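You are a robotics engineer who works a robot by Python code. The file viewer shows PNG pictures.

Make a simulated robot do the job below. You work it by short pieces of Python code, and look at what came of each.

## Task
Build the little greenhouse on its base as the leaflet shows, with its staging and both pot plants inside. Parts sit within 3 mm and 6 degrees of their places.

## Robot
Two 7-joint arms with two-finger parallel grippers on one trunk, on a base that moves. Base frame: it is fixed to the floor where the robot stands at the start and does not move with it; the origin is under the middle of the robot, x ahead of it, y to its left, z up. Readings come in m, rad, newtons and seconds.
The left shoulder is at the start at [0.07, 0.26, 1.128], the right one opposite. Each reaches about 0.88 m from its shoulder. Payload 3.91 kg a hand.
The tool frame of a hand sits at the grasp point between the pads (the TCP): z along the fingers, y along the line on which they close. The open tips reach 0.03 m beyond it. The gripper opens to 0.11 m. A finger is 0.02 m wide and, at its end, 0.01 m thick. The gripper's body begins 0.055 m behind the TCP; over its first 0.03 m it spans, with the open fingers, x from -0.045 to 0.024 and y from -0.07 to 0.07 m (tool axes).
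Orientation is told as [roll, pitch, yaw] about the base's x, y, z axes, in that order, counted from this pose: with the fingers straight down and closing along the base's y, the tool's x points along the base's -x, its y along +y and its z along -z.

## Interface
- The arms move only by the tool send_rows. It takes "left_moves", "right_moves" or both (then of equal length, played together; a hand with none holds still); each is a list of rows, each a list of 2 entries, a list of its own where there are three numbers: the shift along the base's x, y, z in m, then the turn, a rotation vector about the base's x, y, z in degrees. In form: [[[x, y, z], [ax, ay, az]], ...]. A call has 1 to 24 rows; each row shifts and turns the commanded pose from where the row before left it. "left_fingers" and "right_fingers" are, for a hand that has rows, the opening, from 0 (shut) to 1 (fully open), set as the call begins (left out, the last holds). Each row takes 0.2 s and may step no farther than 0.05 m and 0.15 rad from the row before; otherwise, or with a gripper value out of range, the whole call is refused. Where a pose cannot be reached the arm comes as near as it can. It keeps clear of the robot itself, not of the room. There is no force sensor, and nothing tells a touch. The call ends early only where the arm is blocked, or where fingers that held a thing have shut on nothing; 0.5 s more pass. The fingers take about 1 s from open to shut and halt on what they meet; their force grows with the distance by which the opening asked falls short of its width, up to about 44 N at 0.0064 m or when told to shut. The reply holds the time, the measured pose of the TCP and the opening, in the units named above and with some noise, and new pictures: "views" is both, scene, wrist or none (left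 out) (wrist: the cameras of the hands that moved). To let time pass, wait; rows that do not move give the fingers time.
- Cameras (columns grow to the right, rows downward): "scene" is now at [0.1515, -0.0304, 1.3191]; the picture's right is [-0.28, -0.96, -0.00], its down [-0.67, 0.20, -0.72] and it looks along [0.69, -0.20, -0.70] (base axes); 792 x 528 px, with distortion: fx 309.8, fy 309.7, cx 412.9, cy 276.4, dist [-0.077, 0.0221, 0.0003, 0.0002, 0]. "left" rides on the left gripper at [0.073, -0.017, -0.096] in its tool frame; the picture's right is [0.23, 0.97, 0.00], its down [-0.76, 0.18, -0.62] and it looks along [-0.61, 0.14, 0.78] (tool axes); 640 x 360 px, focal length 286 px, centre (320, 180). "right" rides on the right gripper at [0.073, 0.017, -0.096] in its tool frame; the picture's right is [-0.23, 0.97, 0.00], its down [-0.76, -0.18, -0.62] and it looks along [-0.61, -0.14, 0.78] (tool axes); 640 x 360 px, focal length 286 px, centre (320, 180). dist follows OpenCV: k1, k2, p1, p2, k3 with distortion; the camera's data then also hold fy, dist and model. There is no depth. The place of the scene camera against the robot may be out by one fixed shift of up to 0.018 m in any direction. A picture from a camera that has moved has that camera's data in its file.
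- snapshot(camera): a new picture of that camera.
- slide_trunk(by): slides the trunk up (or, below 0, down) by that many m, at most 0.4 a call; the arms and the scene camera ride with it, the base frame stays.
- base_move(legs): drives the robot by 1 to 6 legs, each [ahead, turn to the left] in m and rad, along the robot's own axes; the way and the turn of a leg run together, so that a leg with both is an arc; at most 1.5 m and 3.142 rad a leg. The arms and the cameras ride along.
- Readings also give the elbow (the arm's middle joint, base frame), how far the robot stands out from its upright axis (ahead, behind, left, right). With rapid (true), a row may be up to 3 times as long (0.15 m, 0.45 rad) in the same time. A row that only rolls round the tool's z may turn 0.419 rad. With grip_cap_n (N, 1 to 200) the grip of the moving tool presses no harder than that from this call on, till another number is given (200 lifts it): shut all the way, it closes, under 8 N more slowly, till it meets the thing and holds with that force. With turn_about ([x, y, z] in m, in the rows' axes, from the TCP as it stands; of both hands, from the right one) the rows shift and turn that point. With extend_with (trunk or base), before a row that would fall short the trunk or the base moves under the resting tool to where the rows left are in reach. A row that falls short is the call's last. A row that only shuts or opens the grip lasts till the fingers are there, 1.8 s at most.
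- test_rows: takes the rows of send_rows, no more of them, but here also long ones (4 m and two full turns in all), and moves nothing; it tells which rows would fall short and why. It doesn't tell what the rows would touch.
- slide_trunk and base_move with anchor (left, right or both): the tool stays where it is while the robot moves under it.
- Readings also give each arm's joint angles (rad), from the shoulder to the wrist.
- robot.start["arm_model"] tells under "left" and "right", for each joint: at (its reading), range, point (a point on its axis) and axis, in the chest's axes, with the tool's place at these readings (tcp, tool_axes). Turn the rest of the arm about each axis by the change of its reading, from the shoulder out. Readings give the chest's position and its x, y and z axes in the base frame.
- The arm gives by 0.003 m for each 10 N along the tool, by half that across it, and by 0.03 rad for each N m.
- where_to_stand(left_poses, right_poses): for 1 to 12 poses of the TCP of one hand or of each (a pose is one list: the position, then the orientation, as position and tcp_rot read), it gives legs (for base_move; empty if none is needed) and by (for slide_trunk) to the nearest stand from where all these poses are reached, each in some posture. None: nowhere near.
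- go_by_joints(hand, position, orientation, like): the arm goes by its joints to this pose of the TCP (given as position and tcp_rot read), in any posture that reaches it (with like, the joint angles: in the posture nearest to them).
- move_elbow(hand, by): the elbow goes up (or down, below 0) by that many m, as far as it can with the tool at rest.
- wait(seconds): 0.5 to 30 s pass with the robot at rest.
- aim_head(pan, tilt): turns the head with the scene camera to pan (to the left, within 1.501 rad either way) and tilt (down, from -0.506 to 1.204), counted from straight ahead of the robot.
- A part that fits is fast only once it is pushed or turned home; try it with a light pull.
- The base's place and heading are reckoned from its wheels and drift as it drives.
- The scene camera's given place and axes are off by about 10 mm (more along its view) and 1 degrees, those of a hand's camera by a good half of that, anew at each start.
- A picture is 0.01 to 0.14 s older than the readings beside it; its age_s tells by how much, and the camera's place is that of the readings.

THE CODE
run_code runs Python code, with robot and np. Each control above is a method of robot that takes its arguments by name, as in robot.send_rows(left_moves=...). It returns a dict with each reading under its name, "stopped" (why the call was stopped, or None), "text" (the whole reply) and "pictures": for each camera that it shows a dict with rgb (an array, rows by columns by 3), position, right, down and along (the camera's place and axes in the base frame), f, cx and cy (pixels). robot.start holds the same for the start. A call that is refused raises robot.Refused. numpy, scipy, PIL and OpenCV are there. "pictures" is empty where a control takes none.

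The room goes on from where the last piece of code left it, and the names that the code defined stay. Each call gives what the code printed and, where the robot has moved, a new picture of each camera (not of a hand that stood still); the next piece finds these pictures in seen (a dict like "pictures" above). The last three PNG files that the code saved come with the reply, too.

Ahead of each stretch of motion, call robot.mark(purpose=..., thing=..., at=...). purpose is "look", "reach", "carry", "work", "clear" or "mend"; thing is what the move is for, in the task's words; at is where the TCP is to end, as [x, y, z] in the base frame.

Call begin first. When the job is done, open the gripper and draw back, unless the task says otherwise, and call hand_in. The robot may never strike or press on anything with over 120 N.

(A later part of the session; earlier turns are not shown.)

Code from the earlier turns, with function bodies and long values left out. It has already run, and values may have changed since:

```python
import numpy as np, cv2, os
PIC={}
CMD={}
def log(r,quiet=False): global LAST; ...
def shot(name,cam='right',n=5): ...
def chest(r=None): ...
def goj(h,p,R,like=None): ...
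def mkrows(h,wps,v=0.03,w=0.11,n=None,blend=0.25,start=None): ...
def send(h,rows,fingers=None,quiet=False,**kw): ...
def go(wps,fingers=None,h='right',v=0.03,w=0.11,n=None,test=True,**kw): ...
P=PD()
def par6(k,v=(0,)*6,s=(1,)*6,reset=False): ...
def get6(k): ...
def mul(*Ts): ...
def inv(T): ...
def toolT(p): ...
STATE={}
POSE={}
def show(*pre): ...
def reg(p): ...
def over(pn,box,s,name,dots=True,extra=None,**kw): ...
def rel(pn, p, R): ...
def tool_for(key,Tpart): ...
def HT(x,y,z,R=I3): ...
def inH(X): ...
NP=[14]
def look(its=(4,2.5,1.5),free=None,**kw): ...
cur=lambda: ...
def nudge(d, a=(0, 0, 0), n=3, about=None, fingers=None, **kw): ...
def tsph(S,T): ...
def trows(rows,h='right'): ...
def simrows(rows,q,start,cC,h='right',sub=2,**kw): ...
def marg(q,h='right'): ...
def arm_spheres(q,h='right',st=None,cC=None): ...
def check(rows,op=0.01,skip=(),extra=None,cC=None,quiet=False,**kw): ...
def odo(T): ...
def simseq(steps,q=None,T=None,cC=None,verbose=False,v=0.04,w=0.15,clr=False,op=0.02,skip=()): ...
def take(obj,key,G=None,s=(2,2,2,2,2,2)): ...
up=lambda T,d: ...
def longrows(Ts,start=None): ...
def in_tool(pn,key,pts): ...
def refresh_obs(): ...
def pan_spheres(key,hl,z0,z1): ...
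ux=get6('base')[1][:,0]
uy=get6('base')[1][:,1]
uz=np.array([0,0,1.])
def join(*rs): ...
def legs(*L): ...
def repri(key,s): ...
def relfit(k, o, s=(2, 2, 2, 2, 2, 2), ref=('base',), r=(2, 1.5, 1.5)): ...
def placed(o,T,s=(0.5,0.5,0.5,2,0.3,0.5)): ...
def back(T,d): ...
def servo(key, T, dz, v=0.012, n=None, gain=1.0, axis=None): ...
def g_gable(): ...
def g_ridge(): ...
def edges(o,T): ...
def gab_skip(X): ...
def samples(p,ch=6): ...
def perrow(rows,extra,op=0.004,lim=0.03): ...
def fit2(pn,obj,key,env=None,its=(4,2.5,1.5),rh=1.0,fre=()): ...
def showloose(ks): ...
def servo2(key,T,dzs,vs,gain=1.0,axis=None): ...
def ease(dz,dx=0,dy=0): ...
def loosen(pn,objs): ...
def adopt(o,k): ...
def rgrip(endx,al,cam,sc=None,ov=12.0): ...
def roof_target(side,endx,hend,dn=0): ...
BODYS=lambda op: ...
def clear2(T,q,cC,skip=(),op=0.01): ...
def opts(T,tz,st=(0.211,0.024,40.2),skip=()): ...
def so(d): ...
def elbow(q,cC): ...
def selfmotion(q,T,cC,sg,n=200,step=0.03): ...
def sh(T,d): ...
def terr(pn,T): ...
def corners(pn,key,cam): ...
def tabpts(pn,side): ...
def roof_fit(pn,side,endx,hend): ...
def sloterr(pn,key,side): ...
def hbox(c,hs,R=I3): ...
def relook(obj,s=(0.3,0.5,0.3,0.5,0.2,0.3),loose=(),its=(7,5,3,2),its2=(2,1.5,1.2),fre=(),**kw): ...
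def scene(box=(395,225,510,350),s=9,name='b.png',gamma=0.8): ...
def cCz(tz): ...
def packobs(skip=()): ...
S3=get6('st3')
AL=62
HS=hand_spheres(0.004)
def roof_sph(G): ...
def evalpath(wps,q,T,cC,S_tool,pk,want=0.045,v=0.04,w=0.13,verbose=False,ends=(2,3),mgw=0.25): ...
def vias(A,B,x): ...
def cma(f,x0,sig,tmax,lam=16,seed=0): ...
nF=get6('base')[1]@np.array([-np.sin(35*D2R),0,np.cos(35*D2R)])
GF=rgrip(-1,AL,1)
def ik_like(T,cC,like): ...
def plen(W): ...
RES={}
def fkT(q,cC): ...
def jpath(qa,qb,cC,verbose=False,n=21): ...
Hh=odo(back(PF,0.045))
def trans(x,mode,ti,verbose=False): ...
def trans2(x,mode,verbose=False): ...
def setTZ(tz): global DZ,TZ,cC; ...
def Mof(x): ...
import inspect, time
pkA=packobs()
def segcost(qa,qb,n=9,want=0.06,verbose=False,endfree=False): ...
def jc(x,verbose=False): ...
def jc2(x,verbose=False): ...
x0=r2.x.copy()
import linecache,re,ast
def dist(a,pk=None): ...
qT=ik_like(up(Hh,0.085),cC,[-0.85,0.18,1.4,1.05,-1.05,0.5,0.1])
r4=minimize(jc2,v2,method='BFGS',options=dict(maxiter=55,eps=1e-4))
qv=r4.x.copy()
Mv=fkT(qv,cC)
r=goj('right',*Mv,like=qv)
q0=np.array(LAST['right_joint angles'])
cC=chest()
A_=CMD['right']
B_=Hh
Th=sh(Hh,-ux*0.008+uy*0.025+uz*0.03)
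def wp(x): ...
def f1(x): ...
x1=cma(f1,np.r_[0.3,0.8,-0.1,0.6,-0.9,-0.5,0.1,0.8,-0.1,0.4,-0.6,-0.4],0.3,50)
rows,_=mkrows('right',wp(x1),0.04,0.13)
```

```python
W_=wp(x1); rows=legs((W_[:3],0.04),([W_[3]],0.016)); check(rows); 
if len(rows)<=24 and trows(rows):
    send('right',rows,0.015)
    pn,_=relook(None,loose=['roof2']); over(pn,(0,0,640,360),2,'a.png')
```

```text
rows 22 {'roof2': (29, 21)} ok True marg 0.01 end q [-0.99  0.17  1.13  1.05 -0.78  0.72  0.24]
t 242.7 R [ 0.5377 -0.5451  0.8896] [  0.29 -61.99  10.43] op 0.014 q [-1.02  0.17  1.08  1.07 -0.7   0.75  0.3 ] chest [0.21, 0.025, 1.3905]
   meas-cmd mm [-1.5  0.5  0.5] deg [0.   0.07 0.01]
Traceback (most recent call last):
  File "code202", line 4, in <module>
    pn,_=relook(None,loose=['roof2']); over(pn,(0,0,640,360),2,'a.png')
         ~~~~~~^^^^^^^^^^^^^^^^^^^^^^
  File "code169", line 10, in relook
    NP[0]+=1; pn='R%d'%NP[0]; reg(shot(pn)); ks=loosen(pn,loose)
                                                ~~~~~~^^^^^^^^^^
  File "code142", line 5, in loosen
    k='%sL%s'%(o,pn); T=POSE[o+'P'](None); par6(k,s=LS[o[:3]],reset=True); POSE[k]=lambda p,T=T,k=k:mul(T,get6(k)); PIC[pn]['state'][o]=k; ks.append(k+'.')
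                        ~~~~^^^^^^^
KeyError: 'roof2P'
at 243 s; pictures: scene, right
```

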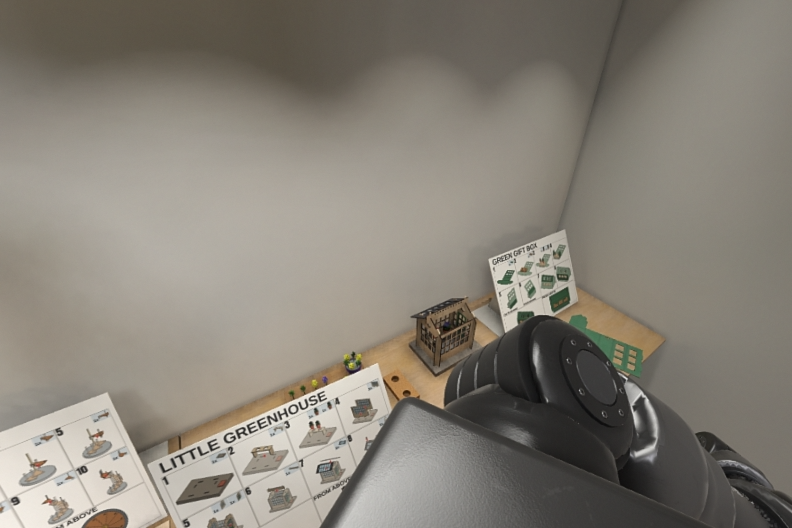

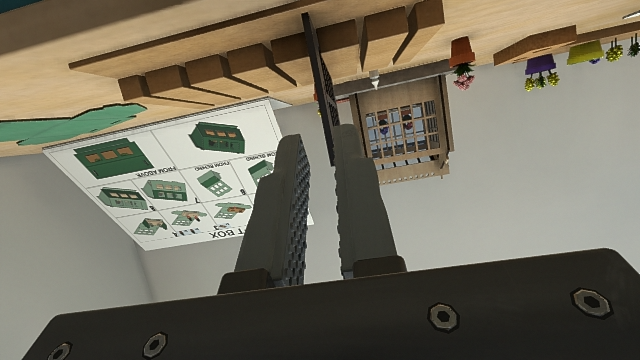

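```python
src={k:''.join(v[2]) for k,v in linecache.cache.items() if re.match(r'code\d+',k)}
for i in range(162,174): print('#',i); print(src.get('code%d'%i,'')[:1300])
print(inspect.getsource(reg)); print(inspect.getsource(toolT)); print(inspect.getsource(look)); print(STATE, cur())
```

```text
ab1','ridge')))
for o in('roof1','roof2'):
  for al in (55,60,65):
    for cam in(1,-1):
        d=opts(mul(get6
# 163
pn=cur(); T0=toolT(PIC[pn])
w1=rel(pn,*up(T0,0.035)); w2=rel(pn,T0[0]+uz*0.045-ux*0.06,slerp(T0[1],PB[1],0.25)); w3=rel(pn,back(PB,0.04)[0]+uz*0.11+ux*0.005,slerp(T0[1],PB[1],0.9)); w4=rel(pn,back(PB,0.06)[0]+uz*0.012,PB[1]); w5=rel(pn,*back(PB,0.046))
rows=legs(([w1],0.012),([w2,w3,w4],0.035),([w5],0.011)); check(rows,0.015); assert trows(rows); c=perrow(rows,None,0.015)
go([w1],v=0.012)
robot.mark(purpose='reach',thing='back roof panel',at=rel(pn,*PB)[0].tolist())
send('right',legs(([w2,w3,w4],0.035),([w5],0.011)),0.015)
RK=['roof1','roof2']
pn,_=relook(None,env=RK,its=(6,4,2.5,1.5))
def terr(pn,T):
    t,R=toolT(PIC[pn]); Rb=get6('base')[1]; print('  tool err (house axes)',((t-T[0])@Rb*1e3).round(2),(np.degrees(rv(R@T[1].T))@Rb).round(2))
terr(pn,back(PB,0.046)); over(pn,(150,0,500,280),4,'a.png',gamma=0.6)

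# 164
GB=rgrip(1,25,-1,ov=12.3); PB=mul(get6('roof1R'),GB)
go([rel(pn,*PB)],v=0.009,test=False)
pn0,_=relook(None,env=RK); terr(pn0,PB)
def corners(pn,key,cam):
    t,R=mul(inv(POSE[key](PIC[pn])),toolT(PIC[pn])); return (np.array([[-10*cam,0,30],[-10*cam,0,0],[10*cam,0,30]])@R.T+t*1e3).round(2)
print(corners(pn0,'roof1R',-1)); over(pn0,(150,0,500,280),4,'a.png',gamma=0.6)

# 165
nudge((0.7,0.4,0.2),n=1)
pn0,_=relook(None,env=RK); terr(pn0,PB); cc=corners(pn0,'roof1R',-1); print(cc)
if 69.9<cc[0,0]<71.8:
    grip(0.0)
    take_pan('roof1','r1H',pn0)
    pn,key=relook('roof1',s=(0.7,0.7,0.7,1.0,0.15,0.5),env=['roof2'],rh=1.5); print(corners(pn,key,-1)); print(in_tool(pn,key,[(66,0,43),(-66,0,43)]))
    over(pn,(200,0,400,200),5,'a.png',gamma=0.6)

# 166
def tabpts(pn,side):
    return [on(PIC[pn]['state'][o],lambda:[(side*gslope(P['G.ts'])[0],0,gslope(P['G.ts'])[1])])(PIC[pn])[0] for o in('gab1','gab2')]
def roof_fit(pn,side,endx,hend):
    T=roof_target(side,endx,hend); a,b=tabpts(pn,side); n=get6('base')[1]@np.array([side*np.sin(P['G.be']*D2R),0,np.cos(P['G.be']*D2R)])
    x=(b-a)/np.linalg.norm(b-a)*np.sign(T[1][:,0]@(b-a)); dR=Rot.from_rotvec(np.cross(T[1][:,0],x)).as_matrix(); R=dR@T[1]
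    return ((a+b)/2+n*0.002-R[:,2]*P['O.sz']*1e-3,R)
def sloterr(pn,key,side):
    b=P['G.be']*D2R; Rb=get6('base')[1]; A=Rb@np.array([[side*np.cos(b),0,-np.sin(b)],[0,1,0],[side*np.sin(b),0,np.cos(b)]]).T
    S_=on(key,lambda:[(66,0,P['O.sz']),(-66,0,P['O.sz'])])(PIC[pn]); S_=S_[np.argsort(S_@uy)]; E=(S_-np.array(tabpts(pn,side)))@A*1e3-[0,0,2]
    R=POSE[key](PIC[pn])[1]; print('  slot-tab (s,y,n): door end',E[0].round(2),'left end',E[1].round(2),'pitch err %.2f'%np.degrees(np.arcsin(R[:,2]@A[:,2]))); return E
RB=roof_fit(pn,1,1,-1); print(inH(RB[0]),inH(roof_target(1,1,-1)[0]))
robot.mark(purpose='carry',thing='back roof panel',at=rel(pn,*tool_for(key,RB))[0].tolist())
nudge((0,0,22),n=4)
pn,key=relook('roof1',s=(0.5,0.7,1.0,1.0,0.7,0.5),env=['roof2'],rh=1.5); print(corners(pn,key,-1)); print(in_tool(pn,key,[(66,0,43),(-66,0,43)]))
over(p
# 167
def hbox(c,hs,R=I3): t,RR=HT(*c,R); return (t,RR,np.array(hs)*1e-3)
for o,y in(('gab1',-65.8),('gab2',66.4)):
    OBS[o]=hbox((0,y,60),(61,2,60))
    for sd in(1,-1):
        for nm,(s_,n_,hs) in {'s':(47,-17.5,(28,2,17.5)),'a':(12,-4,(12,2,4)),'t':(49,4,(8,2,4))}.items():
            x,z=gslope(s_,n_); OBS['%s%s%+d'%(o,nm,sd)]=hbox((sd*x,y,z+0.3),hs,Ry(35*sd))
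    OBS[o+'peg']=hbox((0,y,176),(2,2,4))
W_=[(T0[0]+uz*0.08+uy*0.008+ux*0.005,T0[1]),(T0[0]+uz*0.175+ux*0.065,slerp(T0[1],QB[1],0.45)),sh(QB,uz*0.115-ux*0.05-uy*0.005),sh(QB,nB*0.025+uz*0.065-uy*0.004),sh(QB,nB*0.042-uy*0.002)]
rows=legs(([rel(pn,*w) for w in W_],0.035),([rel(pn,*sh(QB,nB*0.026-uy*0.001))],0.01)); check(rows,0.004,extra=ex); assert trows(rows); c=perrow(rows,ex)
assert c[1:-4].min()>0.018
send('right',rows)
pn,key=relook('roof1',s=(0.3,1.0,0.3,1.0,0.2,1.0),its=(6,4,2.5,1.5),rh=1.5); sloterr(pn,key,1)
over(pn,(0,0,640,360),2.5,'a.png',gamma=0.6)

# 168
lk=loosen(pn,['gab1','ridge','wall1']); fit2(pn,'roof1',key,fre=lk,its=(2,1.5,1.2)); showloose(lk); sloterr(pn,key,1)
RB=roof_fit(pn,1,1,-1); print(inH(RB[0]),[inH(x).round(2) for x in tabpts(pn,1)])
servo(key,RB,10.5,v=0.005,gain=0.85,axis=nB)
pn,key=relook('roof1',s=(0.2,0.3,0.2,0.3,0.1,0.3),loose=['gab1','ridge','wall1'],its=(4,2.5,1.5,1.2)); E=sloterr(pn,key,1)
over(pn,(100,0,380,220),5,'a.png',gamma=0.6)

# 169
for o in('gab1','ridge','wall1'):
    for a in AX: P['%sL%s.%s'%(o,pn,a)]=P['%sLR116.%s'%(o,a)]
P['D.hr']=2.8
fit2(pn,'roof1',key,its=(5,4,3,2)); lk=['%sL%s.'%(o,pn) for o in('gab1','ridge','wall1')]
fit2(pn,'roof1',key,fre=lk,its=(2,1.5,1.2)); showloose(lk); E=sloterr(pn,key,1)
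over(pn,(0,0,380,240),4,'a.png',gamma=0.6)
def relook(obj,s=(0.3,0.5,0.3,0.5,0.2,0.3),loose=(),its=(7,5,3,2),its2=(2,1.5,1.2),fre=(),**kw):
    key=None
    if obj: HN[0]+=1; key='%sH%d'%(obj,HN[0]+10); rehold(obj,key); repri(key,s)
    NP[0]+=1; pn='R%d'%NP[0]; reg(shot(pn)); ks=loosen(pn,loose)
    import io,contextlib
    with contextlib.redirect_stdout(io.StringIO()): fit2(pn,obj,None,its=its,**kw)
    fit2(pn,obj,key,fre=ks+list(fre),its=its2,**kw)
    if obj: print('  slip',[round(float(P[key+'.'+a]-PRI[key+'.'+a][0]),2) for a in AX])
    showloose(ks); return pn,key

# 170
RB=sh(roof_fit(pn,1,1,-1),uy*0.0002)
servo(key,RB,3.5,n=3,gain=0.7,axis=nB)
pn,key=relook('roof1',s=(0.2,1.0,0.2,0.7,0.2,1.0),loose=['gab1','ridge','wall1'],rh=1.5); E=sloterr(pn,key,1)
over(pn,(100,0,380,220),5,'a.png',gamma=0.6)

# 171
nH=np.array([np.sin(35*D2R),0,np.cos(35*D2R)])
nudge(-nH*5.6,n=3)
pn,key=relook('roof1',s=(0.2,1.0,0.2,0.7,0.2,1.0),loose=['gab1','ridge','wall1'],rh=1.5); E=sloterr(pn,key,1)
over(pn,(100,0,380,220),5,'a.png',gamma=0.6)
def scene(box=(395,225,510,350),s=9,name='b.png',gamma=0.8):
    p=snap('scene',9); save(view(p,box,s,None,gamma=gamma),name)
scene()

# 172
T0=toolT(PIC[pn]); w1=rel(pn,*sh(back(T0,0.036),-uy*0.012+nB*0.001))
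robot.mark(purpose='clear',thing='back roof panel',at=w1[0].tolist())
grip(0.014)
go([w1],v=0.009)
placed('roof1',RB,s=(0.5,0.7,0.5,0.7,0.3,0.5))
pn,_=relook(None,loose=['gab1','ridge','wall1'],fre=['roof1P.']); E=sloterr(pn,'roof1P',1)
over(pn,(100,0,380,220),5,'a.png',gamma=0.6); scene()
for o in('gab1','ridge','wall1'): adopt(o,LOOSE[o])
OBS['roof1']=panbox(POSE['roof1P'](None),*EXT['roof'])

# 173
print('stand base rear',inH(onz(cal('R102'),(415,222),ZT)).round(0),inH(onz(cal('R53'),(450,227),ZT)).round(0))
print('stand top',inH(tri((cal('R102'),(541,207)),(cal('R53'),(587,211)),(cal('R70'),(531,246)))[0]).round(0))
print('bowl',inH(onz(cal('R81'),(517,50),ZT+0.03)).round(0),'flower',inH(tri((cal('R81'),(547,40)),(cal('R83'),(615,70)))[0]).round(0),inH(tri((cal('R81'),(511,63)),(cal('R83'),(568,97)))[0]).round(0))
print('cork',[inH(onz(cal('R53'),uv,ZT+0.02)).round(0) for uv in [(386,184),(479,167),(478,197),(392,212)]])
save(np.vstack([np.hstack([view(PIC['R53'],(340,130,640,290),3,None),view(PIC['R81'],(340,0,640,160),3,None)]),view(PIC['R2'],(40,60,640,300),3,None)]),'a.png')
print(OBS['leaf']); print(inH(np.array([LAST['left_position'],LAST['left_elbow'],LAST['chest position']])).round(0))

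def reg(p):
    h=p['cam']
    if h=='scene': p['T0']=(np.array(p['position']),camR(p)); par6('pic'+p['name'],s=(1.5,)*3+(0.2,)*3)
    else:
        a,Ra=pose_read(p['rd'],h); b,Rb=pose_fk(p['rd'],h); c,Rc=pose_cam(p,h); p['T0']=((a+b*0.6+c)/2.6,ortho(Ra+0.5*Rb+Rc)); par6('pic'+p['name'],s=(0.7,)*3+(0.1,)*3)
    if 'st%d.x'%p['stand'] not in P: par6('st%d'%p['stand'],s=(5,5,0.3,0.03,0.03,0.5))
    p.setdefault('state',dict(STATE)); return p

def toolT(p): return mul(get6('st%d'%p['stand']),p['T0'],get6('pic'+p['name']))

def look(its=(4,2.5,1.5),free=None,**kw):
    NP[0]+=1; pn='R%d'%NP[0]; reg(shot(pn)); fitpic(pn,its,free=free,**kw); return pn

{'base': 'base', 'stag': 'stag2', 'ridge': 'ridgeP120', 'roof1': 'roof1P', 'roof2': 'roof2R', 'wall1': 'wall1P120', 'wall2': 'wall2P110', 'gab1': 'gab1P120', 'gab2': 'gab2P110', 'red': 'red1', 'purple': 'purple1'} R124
at 243 s; pictures: none, as the robot has not moved
```

```python
pn=cur(); par6('pic'+pn,s=(2,2,2,0.3,0.3,0.3),reset=True)
fit2(pn,None,None,env=['roof2','wall2','base','gab2','ridge'],its=(6,4,2.5,1.5)); terr(pn,Hh); print(corners(pn,'roof2R',1)); show('pic'+pn); show('roof2R')
over(pn,(260,0,480,200),6,'a.png',gamma=0.6)
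```

```text
R124 {'base': (34, 0.09), 'ridge': (4, 1.06), 'roof2': (29, 1.28), 'wall2': (140, 0.33), 'gab2': (38, 0.14)} 
   tool [-439.79  -95.49   70.08] est-cmd [-1.13 -0.34 -0.54] [ 0.17 -0.04  0.01]
  tool err (house axes) [ 1.39  1.36 -1.36] [ 0.18 -0.04  0.07]
[[-111.84   -0.11   80.53]
 [-138.35   -0.15   94.58]
 [-121.21   -0.06   62.86]]
picR124 .x=0.76(0.21) .y=-0.98(0.16) .z=0.66(0.57) .a=-0.03(0.05) .b=-0.09(0.05) .c=0.07(0.06)
roof2R .x=680.02(0.08) .y=-517.35(0.06) .z=801.80(0.24) .a=0.12(0.04) .b=0.07(0.06) .c=10.76(0.02)
at 243 s; pictures: a.png
```

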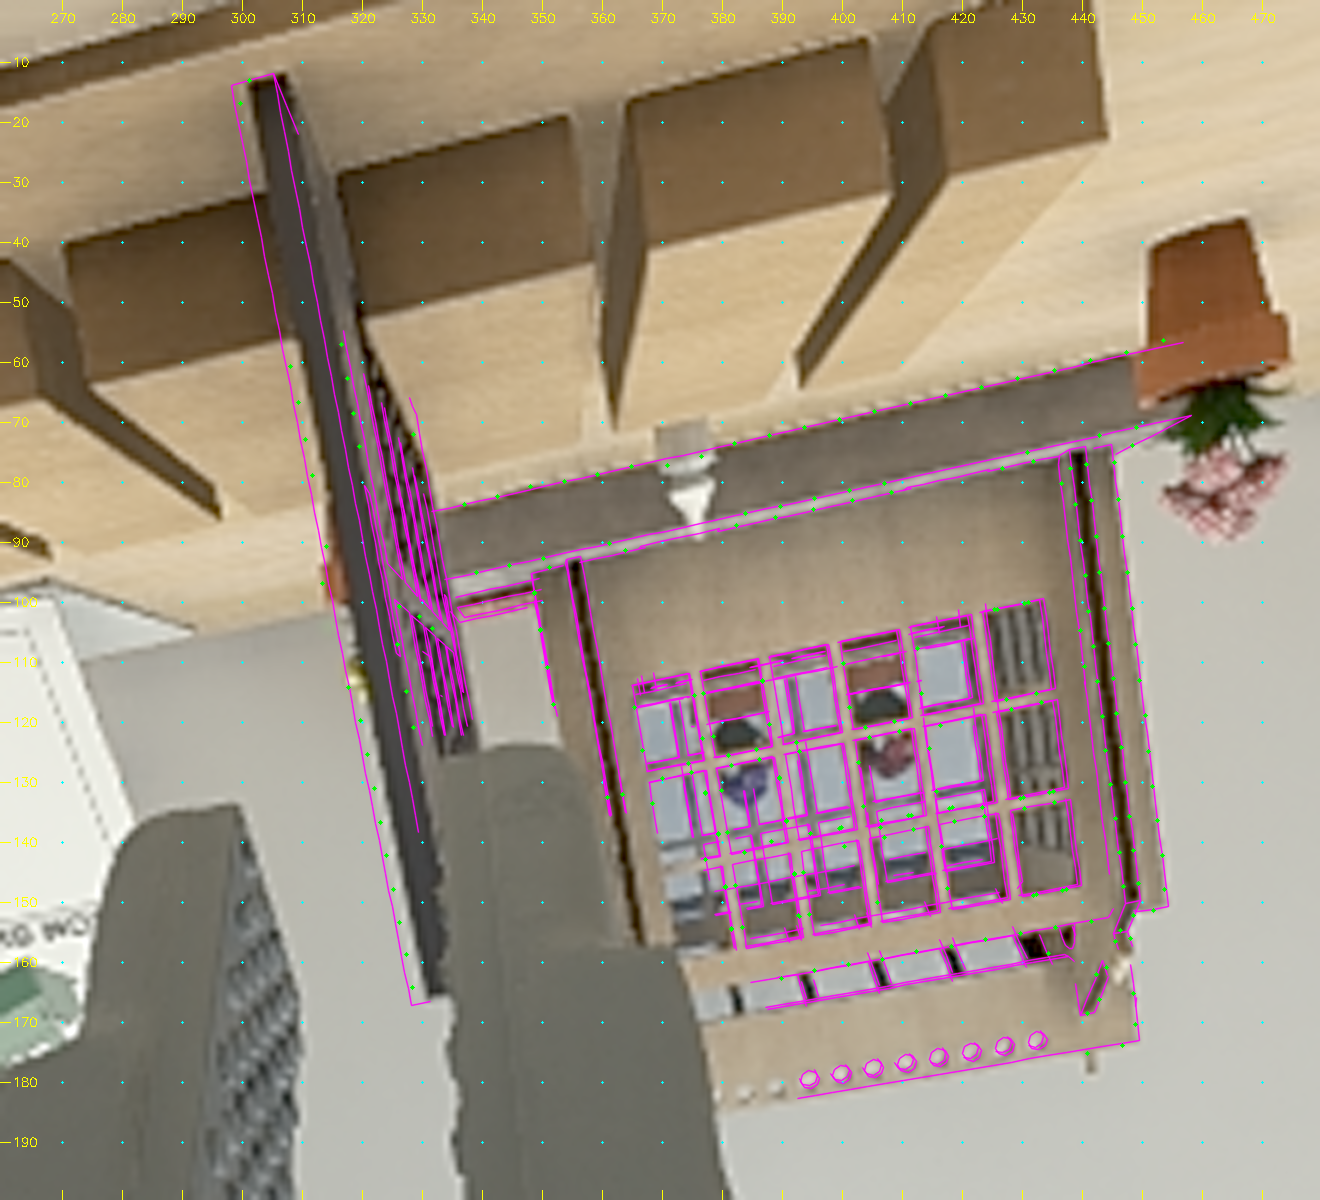

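```python
T2=get6('roof2R'); par6('r2L',s=(1.5,2,0.5,0.7,0.2,0.7),reset=True); POSE['r2L']=lambda p:mul(T2,get6('r2L')); STATE['roof2']='r2L'; PIC[pn]['state']['roof2']='r2L'
P['r2L.y']=1.2
fit2(pn,None,None,env=['roof2','wall2','base','gab2','ridge'],its=(2.5,2,1.5,1.2),fre=['r2L.']); show('r2L'); show('pic'+pn); print(corners(pn,'r2L',1))
over(pn,(280,0,400,200),7,'a.png',gamma=0.6)
print(GF, P['O.hl'],P['O.h'],P['O.sz'],P['O.sl'],P['O.sw'],P['G.ts'],P['G.be'])
t,R=GF; print((np.array([[-10,0,30],[-10,0,0],[10,0,30]])@R.T+t*1e3).round(2))
```

```text
R124 {'base': (34, 0.12), 'ridge': (4, 0.94), 'roof2': (38, 0.07), 'wall2': (138, 0.34), 'gab2': (38, 0.2)} 
   tool [-439.75  -95.53   70.42] est-cmd [-1.09 -0.37 -0.2 ] [ 0.1  -0.03  0.01]
r2L .x=0.35(1.29) .y=0.39(0.76) .z=0.12(0.45) .a=-0.14(0.17) .b=0.02(0.19) .c=-0.53(0.32)
picR124 .x=0.44(0.69) .y=-1.01(1.06) .z=0.53(0.77) .a=-0.00(0.15) .b=-0.06(0.12) .c=0.01(0.09)
[[-112.18   -1.78   80.68]
 [-138.69   -2.09   94.74]
 [-121.55   -1.8    63.01]]
(array([-0.1021,  0.    ,  0.0652]), array([[-0.4695,  0.    ,  0.8829],
       [ 0.    ,  1.    ,  0.    ],
       [-0.8829,  0.    , -0.4695]])) 82.93887735857805 86.24596748293153 43.03588131886805 8.528649602608967 2.6176952958971302 49.00327377622875 35.045962215958454
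[[-70.94   0.    59.9 ]
 [-97.43   0.    73.99]
 [-80.33   0.    42.25]]
at 243 s; pictures: a.png
```

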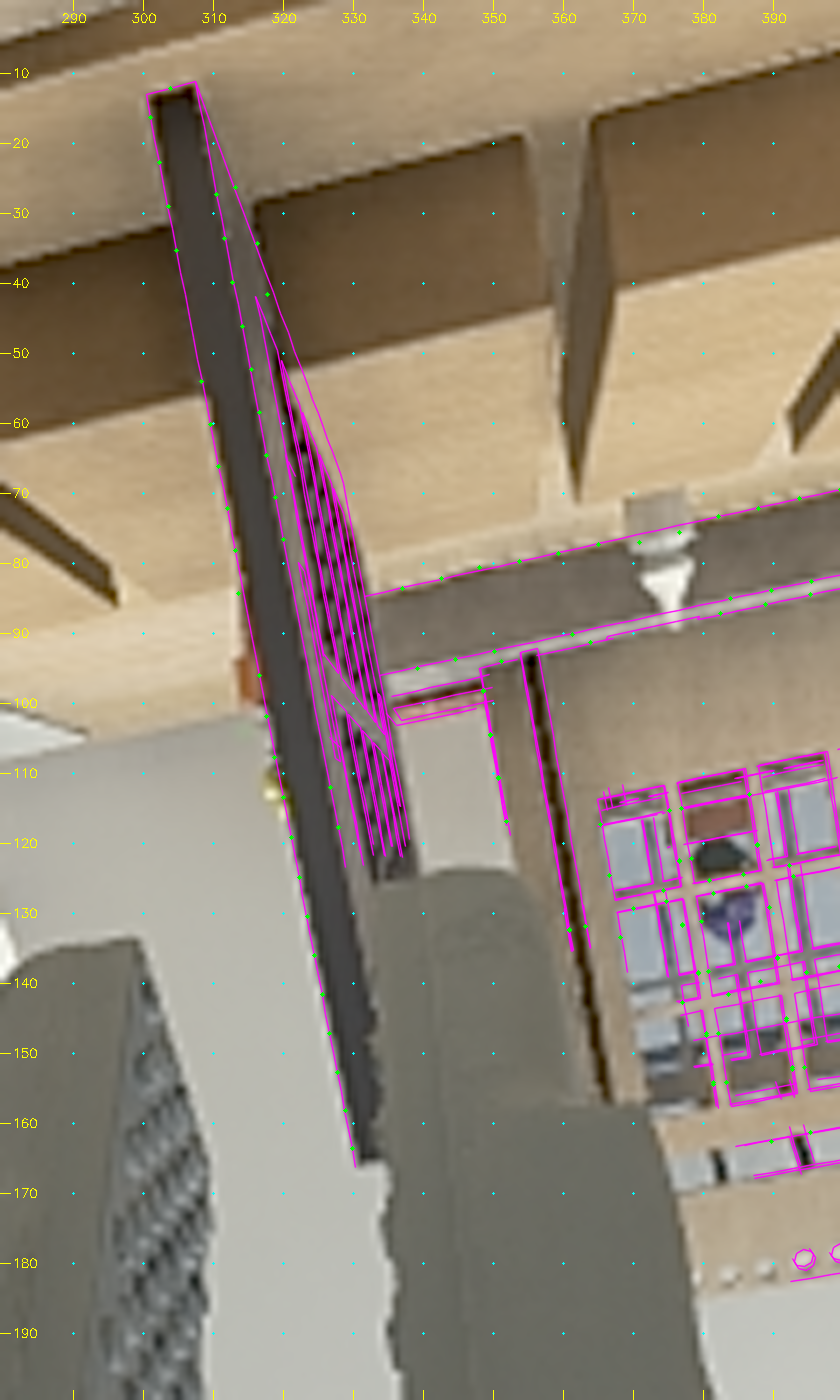

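```python
GF=rgrip(-1,AL,1,ov=12.3); PF=mul(POSE['r2L'](None),GF); pnH=pn
RF=roof_fit(pn,-1,-1,1); QF=mul(RF,GF); print(inH(RF[0]),inH(QF[0]),inH(HT(0,0,0)[0]+nF))
q0=np.array(LAST['right_joint angles']); cC=chest()
wP=rel(pn,*PF); wL=up(wP,0.022); s=simseq([wP,wL],verbose=True); qL=s['q']
pkR=packobs(('roof2',)); SR=np.r_[HS,roof_sph(GF)]
A_=wL; B_=odo(sh(QF,nF*0.045))
def f2(x):
    W_=vias(A_,B_,x)+[B_]; c,q=evalpath(W_,qL,A_,cC,SR,pkR,ends=(2,2),want=0.045,mgw=0.2); return c+3*plen([A_]+W_)
print({k:np.round(v,2) for k,v in RES.items()},[f2(v) for v in RES.values()])
x0=min(RES.values(),key=f2); x2=cma(f2,x0,0.25,55); evalpath(vias(A_,B_,x2)+[B_],qL,A_,cC,SR,pkR,verbose=True); print(x2.round(2))
```

```text
[-76.3749   0.6286 111.9235] [-22.9691 102.391  149.4165] [-573.5764   -0.      819.152 ]
   [ 0.579 -0.537  0.868] tz 1.39 True marg 0.18 [-0.93  0.21  1.07  1.04 -0.67  0.67  0.3 ] Bo elbow [ 0.28 -0.39  1.16] 
   [ 0.579 -0.537  0.89 ] tz 1.39 True marg 0.18 [-0.97  0.18  1.11  1.15 -0.69  0.63  0.34] Bo elbow [ 0.27 -0.39  1.17] 
Traceback (most recent call last):
  File "code206", line 9, in <module>
    print({k:np.round(v,2) for k,v in RES.items()},[f2(v) for v in RES.values()])
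             ~~~~~~~~^^^^^
ValueError: setting an array element with a sequence. The requested array has an inhomogeneous shape after 1 dimensions. The detected shape was (2,) + inhomogeneous part.
at 243 s; pictures: none, as the robot has not moved
```

```python
X0=[[a for a in v if np.ndim(a)==1][0] for v in RES.values()]; print([(len(v),f2(v)) for v in X0])
x0=min(X0,key=f2); x2=cma(f2,x0,0.25,55); evalpath(vias(A_,B_,x2)+[B_],qL,A_,cC,SR,pkR,verbose=True); print(x2.round(2))
```

```text
[(12, np.float64(3.6170877909891876)), (12, np.float64(8.569166036966612))]
gens 82 best 2.79
0 [-388.  -91.   83.] [-0.95  0.13  1.16  1.23 -0.67  0.57  0.37] True m0.21 tool 18 rack arm 166 table
1 [-360.  -81.  109.] [-0.88  0.04  1.24  1.42 -0.6   0.43  0.41] True m0.27 tool 30 yellow arm 167 table
2 [-332.  -71.  135.] [-0.81 -0.03  1.29  1.57 -0.53  0.32  0.43] True m0.34 tool 63 yellow arm 170 table
3 [-304.  -60.  161.] [-0.72 -0.08  1.32  1.7  -0.44  0.22  0.42] True m0.32 tool 78 gab1s-1 arm 175 table
4 [-276.  -50.  187.] [-0.63 -0.12  1.33  1.81 -0.36  0.12  0.39] True m0.28 tool 85 gab1t-1 arm 183 table
5 [-248.  -40.  213.] [-0.53 -0.14  1.33  1.89 -0.26  0.05  0.32] True m0.26 tool 103 ridge arm 189 table
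6 [-219.  -30.  239.] [-0.41 -0.15  1.32  1.95 -0.16 -0.01  0.23] True m0.25 tool 111 pink arm 186 table
7 [-194.  -20.  262.] [-0.29 -0.15  1.3   1.98 -0.07 -0.03  0.11] True m0.25 tool 106 pink arm 185 table
8 [-183.  -14.  269.] [-0.19 -0.16  1.29  2.04  0.02 -0.16  0.01] True m0.24 tool 112 pink arm 168 table
9 [-178.  -10.  271.] [-0.09 -0.18  1.29  2.08  0.12 -0.28 -0.12] True m0.22 tool 118 pink arm 151 leaf
10 [-172.   -6.  272.] [ 0.04 -0.19  1.29  2.11  0.25 -0.37 -0.28] True m0.21 tool 125 pink arm 119 leaf
11 [-167.   -3.  274.] [ 0.18 -0.19  1.29  2.12  0.39 -0.41 -0.46] True m0.22 tool 125 gab1t-1 arm 89 leaf
12 [-162.    1.  275.] [ 0.32 -0.17  1.3   2.12  0.53 -0.41 -0.65] True m0.23 tool 125 gab1t-1 arm 61 leaf
13 [-157.    5.  276.] [ 0.45 -0.15  1.31  2.1   0.67 -0.36 -0.82] True m0.25 tool 124 gab2t-1 arm 42 leaf
14 [-152.    9.  277.] [ 0.58 -0.11  1.31  2.06  0.78 -0.28 -0.95] True m0.29 tool 120 leaf arm 43 leaf
15 [-147.   13.  279.] [ 0.68 -0.08  1.32  2.    0.89 -0.18 -1.04] True m0.33 tool 111 leaf arm 47 leaf
16 [-141.   18.  279.] [ 0.78 -0.03  1.32  1.93  0.98 -0.06 -1.08] True m0.37 tool 108 leaf arm 44 leaf
17 [-132.   26.  273.] [ 0.83 -0.01  1.33  1.84  1.03  0.05 -1.11] True m0.39 tool 98 gab2peg arm 41 leaf
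18 [-117.   39.  258.] [ 0.84 -0.01  1.32  1.73  1.06  0.16 -1.14] True m0.39 tool 76 gab2peg arm 42 leaf
19 [-102.   53.  242.] [ 0.86 -0.01  1.32  1.6   1.1   0.26 -1.15] True m0.37 tool 59 ridge arm 42 leaf
20 [-87.  67. 226.] [ 0.87  0.01  1.34  1.45  1.14  0.37 -1.16] True m0.33 tool 49 ridge arm 42 leaf
21 [-72.  81. 210.] [ 0.9   0.04  1.36  1.28  1.18  0.49 -1.15] True m0.28 tool 46 ridge arm 43 leaf
22 [-57.  95. 194.] [ 0.94  0.09  1.42  1.08  1.24  0.63 -1.11] True m0.23 tool 33 gab2t-1 arm 48 leaf
23 [-51. 101. 187.] [ 0.96  0.12  1.46  0.98  1.26  0.7  -1.09] True m0.21 tool 26 gab2t-1 arm 47 wall
[ 0.92  0.3   1.58 -0.45 -2.02 -0.12  0.31 -0.1   1.32 -0.08 -1.26 -1.54]
at 243 s; pictures: none, as the robot has not moved
```

```python
Sq=odo(sh(QF,-nF*0.002))
def f3(x,verbose=False):
    W_=vias(A_,B_,x)+[B_]; rows,_=mkrows('right',W_,0.04,0.13,start=A_); r2_,_=mkrows('right',[Sq],n=2,start=B_); tr=simrows(rows+r2_,qL,A_,cC,sub=1); n=len(rows); c=0.03*n+3*plen([A_]+W_); qp=qL
    for i,(Ti,qi,ok) in enumerate(tr):
        d2=dist(arm_spheres(qi,cC=cC),pkR); d1=dist(tsph(SR,mul(S3,Ti)),pkR)
        if i<n: c+=40*max(0,0.05*min(1,(i+1)/3,(n-i)/3)-d1[0])
        c+=15*max(0,(0.06 if i<n else 0.045)-d2[0])+2*max(0,0.22-marg(qi))+(0 if ok else 2)+3*max(0,0.75-qi[3])+0.1*np.linalg.norm(qi-qp); qp=qi
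        if verbose: print(i,inH(Ti[0]).round(0),qi.round(2),ok,'m%.2f'%marg(qi),'tool %d %s'%(d1[0]*1e3,d1[1]),'arm %d %s'%(d2[0]*1e3,d2[1]),inH(elbow(qi,cC)).round(0))
    if verbose: print(inH(arm_spheres(qi,cC=cC)[:3,:3]).round(0))
    return c
x3=cma(f3,x2,0.3,80); f3(x3,True); print(x3.round(2))
```

```text
gens 95 best 3.21
0 [-389.  -90.   83.] [-0.95  0.14  1.15  1.21 -0.68  0.59  0.38] True m0.20 tool 18 rack arm 166 table [-683.  118.  347.]
1 [-363.  -76.  110.] [-0.89  0.06  1.23  1.37 -0.66  0.51  0.46] True m0.26 tool 36 yellow arm 166 table [-691.  147.  330.]
2 [-337.  -63.  136.] [-0.83 -0.    1.3   1.51 -0.62  0.44  0.53] True m0.32 tool 69 yellow arm 169 table [-691.  174.  311.]
3 [-310.  -50.  162.] [-0.75 -0.06  1.34  1.64 -0.58  0.37  0.6 ] True m0.35 tool 68 gab1s-1 arm 173 table [-684.  201.  291.]
4 [-284.  -36.  189.] [-0.67 -0.1   1.37  1.75 -0.53  0.3   0.65] True m0.30 tool 75 gab1t-1 arm 180 table [-672.  226.  271.]
5 [-258.  -23.  215.] [-0.58 -0.13  1.39  1.85 -0.47  0.22  0.68] True m0.27 tool 94 gab1peg arm 191 table [-653.  250.  252.]
6 [-232.   -9.  241.] [-0.48 -0.15  1.4   1.93 -0.4   0.15  0.69] True m0.25 tool 112 gab1peg arm 197 table [-629.  273.  234.]
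7 [-208.    3.  264.] [-0.38 -0.17  1.39  2.   -0.34  0.09  0.68] True m0.23 tool 123 pink arm 196 table [-600.  296.  219.]
8 [-199.    9.  268.] [-0.35 -0.17  1.37  2.09 -0.31 -0.12  0.61] True m0.23 tool 117 gab1peg arm 207 table [-594.  303.  216.]
9 [-192.   14.  270.] [-0.32 -0.18  1.35  2.16 -0.28 -0.31  0.53] True m0.23 tool 105 gab1peg arm 197 table [-583.  310.  212.]
10 [-186.   18.  271.] [-0.26 -0.17  1.34  2.22 -0.23 -0.51  0.42] True m0.23 tool 94 gab1peg arm 184 table [-565.  320.  206.]
11 [-179.   23.  272.] [-0.17 -0.17  1.33  2.27 -0.16 -0.69  0.24] True m0.23 tool 84 gab1peg arm 166 table [-535.  335.  199.]
12 [-173.   28.  273.] [-0.03 -0.18  1.34  2.3  -0.03 -0.85 -0.05] True m0.22 tool 77 gab1peg arm 150 table [-488.  365.  195.]
13 [-166.   32.  274.] [ 0.21 -0.19  1.39  2.31  0.18 -0.94 -0.51] True m0.20 tool 73 gab1peg arm 127 leaf [-414.  412.  205.]
14 [-160.   37.  275.] [ 0.5  -0.18  1.47  2.31  0.44 -0.93 -1.05] True m0.21 tool 71 ridge arm 93 leaf [-326.  456.  242.]
15 [-153.   42.  276.] [ 0.71 -0.15  1.51  2.28  0.62 -0.82 -1.45] True m0.23 tool 72 ridge arm 72 leaf [-265.  479.  286.]
16 [-146.   46.  277.] [ 0.84 -0.13  1.52  2.24  0.73 -0.66 -1.68] True m0.27 tool 74 gab1t-1 arm 60 leaf [-232.  491.  320.]
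17 [-140.   51.  278.] [ 0.92 -0.13  1.5   2.19  0.79 -0.48 -1.81] True m0.28 tool 76 gab1t-1 arm 61 leaf [-212.  498.  344.]
18 [-133.   56.  280.] [ 0.97 -0.12  1.49  2.11  0.84 -0.29 -1.89] True m0.29 tool 80 gab1t-1 arm 68 leaf [-200.  501.  362.]
19 [-125.   61.  277.] [ 1.01 -0.1   1.48  2.01  0.87 -0.11 -1.93] True m0.30 tool 83 gab1t-1 arm 74 leaf [-190.  501.  374.]
20 [-105.   72.  255.] [ 0.99 -0.11  1.49  1.82  0.87  0.13 -1.77] True m0.29 tool 60 leaf arm 71 leaf [-194.  501.  368.]
21 [-83.  84. 227.] [ 1.   -0.07  1.52  1.57  0.88  0.39 -1.59] True m0.33 tool 53 leaf arm 65 leaf [-188.  488.  368.]
22 [-60.  96. 199.] [ 1.03  0.02  1.62  1.26  0.92  0.69 -1.4 ] True m0.42 tool 37 gab1peg arm 63 leaf [-168.  459.  376.]
23 [-51. 101. 187.] [ 1.05  0.08  1.69  1.11  0.94  0.83 -1.32] True m0.48 tool 26 gab2t-1 arm 63 wall [-156.  440.  383.]
24 [-38. 101. 168.] [ 1.06  0.15  1.77  0.94  0.92  0.94 -1.26] True m0.54 tool 7 gab2t-1 arm 50 wall [-147.  414.  386.]
25 [-24. 100. 149.] [ 1.06  0.25  1.89  0.75  0.88  1.08 -1.22] True m0.58 tool -4 gab2s-1 arm 40 wall [-140.  381.  388.]
[[  49.  268.  200.]
 [  43.  289.  274.]
 [-140.  381.  388.]]
[ 0.7   0.48  1.56  0.82 -2.36  0.14  0.36  0.33  1.32  0.    0.2  -0.47]
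at 243 s; pictures: none, as the robot has not moved
```

```python
ch=[wP,wL]+vias(A_,B_,x3)+[B_,Sq]; t=robot.test_rows(right_moves=longrows(ch))['text']; print(t[:300])
if 'every row is in reach' in t:
    go([rel(pn,*sh(PF,-ux*0.0004))],v=0.009,test=False)
    pn0,_=relook(None,env=['roof2','wall2','base','gab2'],its=(4,2.5,1.5),fre=['r2L.']); terr(pn0,PF); print(corners(pn0,'r2L',1)); show('r2L')
    over(pn0,(240,0,480,200),5,'a.png',gamma=0.6)
```

```text
every row is in reach
t 244.4 R [ 0.578  -0.5364  0.8671] [  0.34 -61.88   9.91] op 0.014 q [-0.94  0.2   1.06  1.05 -0.67  0.68  0.31] chest [0.2103, 0.0245, 1.3905]
   meas-cmd mm [-1.2  0.8 -0.4] deg [0.3  0.03 0.07]
R125 {'base': (30, 0.75), 'roof2': (72, 0.05), 'wall2': (158, 0.39), 'gab2': (44, 0.17)} 
   tool [-398.79  -92.75   48.68] est-cmd [-1.48  0.73 -1.14] [0.4  0.   0.06]
  tool err (house axes) [-0.57  1.15 -0.94] [ 0.3  -0.03  0.05]
[[-70.6    1.21  58.96]
 [-97.11   1.29  73.01]
 [-79.97   1.33  41.29]]
r2L .x=-0.31(0.53) .y=0.88(0.36) .z=0.08(0.32) .a=-0.07(0.12) .b=0.07(0.16) .c=-0.19(0.14)
at 244 s; pictures: scene, right, a.png
```

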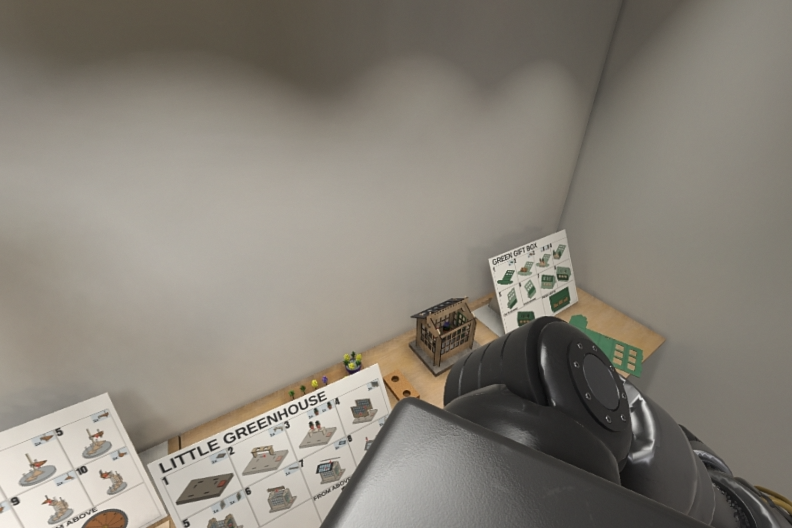

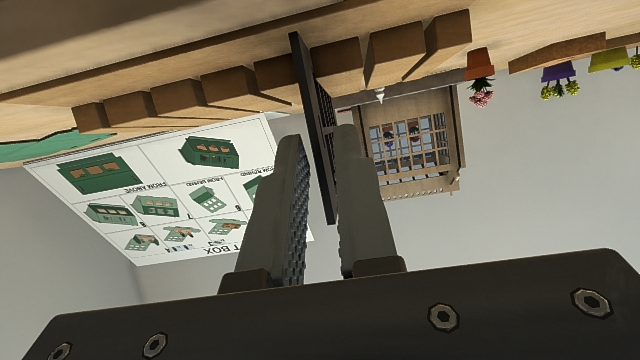

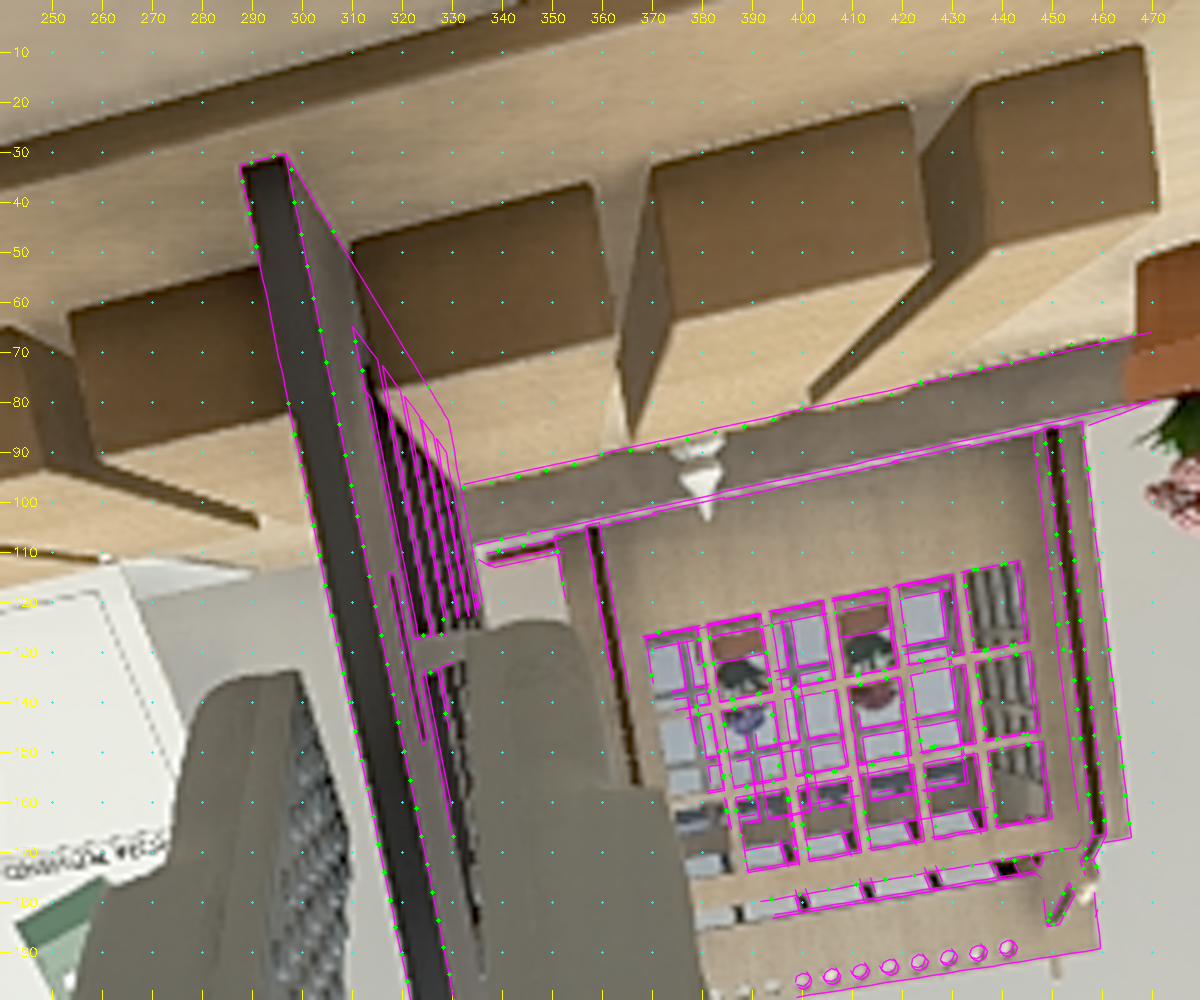

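```python
d=(-uy*0.0008).tolist(); send('right',[[d,[0,0,0]],[[0,0,0],[0,0,0]],[[0,0,0],[0,0,0]]],0.0)
t,R=mul(inv(toolT(PIC[pn0])),POSE['r2L'](None)); y=np.array([0,np.sign(R[1,1]),0.]); x=R[:,0]-y*(R[:,0]@y); x/=np.linalg.norm(x)
take('roof2','r2H',(t*[1,0,1],np.array([x,y,np.cross(x,y)]).T),s=(0.4,0.5,0.4,0.8,0.15,0.3))
pn,key=relook('roof2',s=(0.7,0.7,0.7,1.0,0.2,0.5),env=['wall2','base','gab2'],rh=1.5,its=(3,2)); print(corners(pn,key,1)); print(in_tool(pn,key,[(66,0,43),(-66,0,43)]))
over(pn,(260,0,400,240),5,'a.png',gamma=0.6)
```

```text
t 245.4 R [ 0.5771 -0.536   0.8688] [  0.4  -61.76   9.85] op 0.0027 q [-0.94  0.21  1.06  1.05 -0.67  0.68  0.31] chest [0.2102, 0.0246, 1.3905]
   meas-cmd mm [-2.   1.2  0.8] deg [0.3  0.1  0.06]
R126 {'base': (29, 0.4), 'wall2': (200, 0.37), 'gab2': (43, 0.17), 'roof2': (42, 0.13)} 
   tool [-399.35  -93.37   50.07] est-cmd [-2.06  0.8   0.25] [0.32 0.08 0.02]
  slip [-0.16, -0.31, 0.07, -0.16, -0.03, -0.17]
[[-70.41  -0.06  58.92]
 [-96.91  -0.18  72.99]
 [-79.79  -0.04  41.26]]
[[-59.87  -0.39 157.97]
 [  2.     0.01  41.36]]
at 245 s; pictures: scene, right, a.png
```

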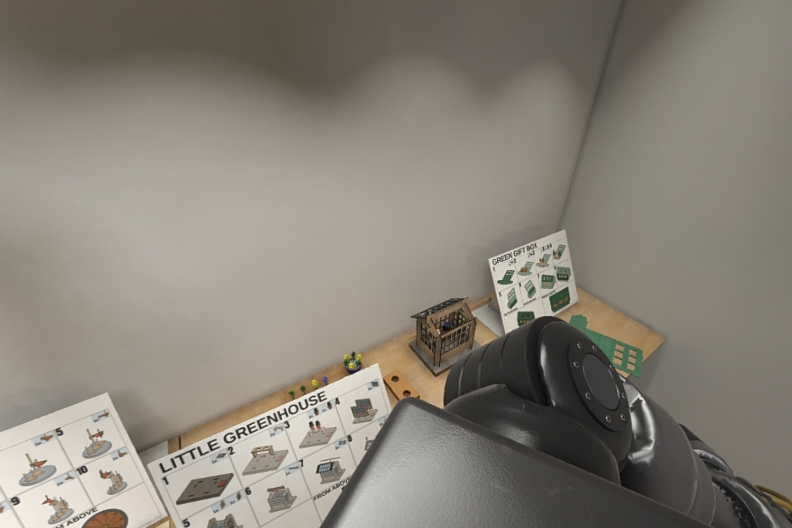

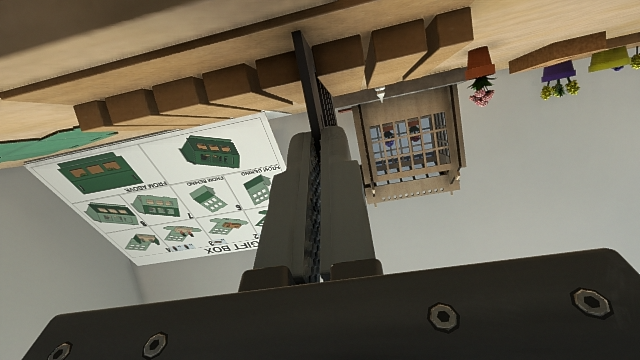

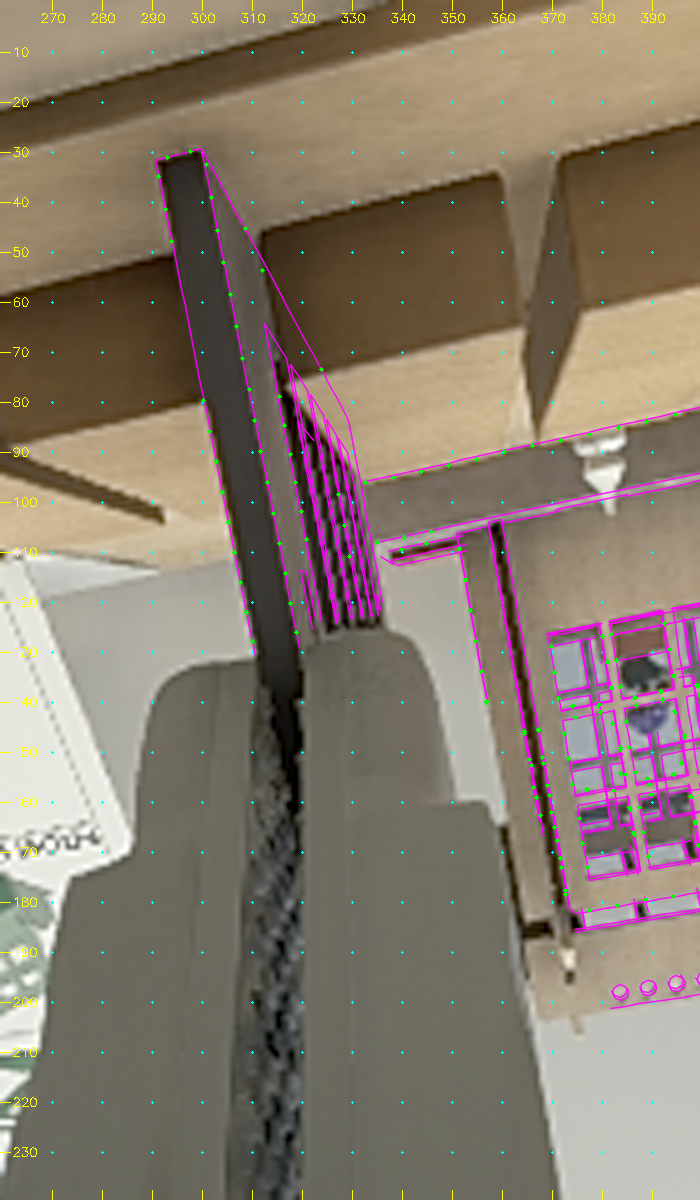

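```python
robot.mark(purpose='carry',thing='front roof panel',at=rel(pn,*tool_for(key,RF))[0].tolist())
nudge((0,0,23),n=4)
pn,key=relook('roof2',s=(0.5,0.7,1.0,1.0,0.7,0.5),env=['wall2','base','gab2'],rh=1.5,its=(4,3,2)); print(corners(pn,key,1)); print(in_tool(pn,key,[(66,0,43),(-66,0,43)]))
over(pn,(260,0,400,240),5,'a.png',gamma=0.6)
QF=tool_for(key,RF); qL=np.array(LAST['right_joint angles']); A_=CMD['right']; B_=odo(sh(QF,nF*0.045+uy*0.002)); cC=chest()
W_=vias(A_,B_,x3)+[B_]; rows,_=mkrows('right',W_,0.04,0.13); ex=pan_spheres(key,83,0,86.3); check(rows,0.004,extra=ex); print(trows(rows)); c=perrow(rows,ex,lim=0.05)
```

```text
t 246.6 R [ 0.5796 -0.5372  0.8918] [ -0.17 -62.11  10.37] op 0.0027 q [-0.97  0.18  1.11  1.15 -0.68  0.63  0.35] chest [0.2103, 0.0245, 1.3905]
   meas-cmd mm [0.3 0.4 0.5] deg [ 0.13 -0.23  0.06]
R127 {'base': (55, 0.16), 'wall2': (244, 0.31), 'gab2': (42, 0.21), 'roof2': (53, 0.14)} 
   tool [-397.25  -94.27   73.21] est-cmd [0.16 0.3  0.39] [ 0.15 -0.18  0.  ]
  slip [-0.07, 0.4, -0.59, 0.28, 0.41, 0.18]
[[-70.77   0.05  59.01]
 [-97.37   0.08  72.88]
 [-80.02   0.01  41.28]]
[[-59.04   0.02 158.68]
 [  1.99  -0.01  41.63]]
rows 24 {'table': (37, 0), 'yellow': (36, 1), 'wall2': (39, 23), 'gab2': (46, 23), 'gab1': (46, 23), 'rack': (21, 0), 'ridge': (33, 23), 'gab1a+1': (45, 23), 'gab1s-1': (46, 23), 'gab1a-1': (44, 23), 'gab1t-1': (38, 23), 'gab1peg': (33, 23), 'gab2a+1': (42, 23), 'gab2s-1': (34, 23), 'gab2a-1': (35, 23), 'gab2t-1': (27, 23), 'gab2peg': (33, 23), 'roof1': (40, 23)} ok True marg 0.20 end q [ 1.04  0.07  1.68  1.11  0.94  0.83 -1.32]
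True
  0 part rack 20 hand table 57;  1 part yellow 36 hand table 58;  22 part gab1peg 39 hand gab2t-1 38;  23 part gab2peg 33 hand gab2t-1 27;
at 247 s; pictures: scene, right, a.png
```

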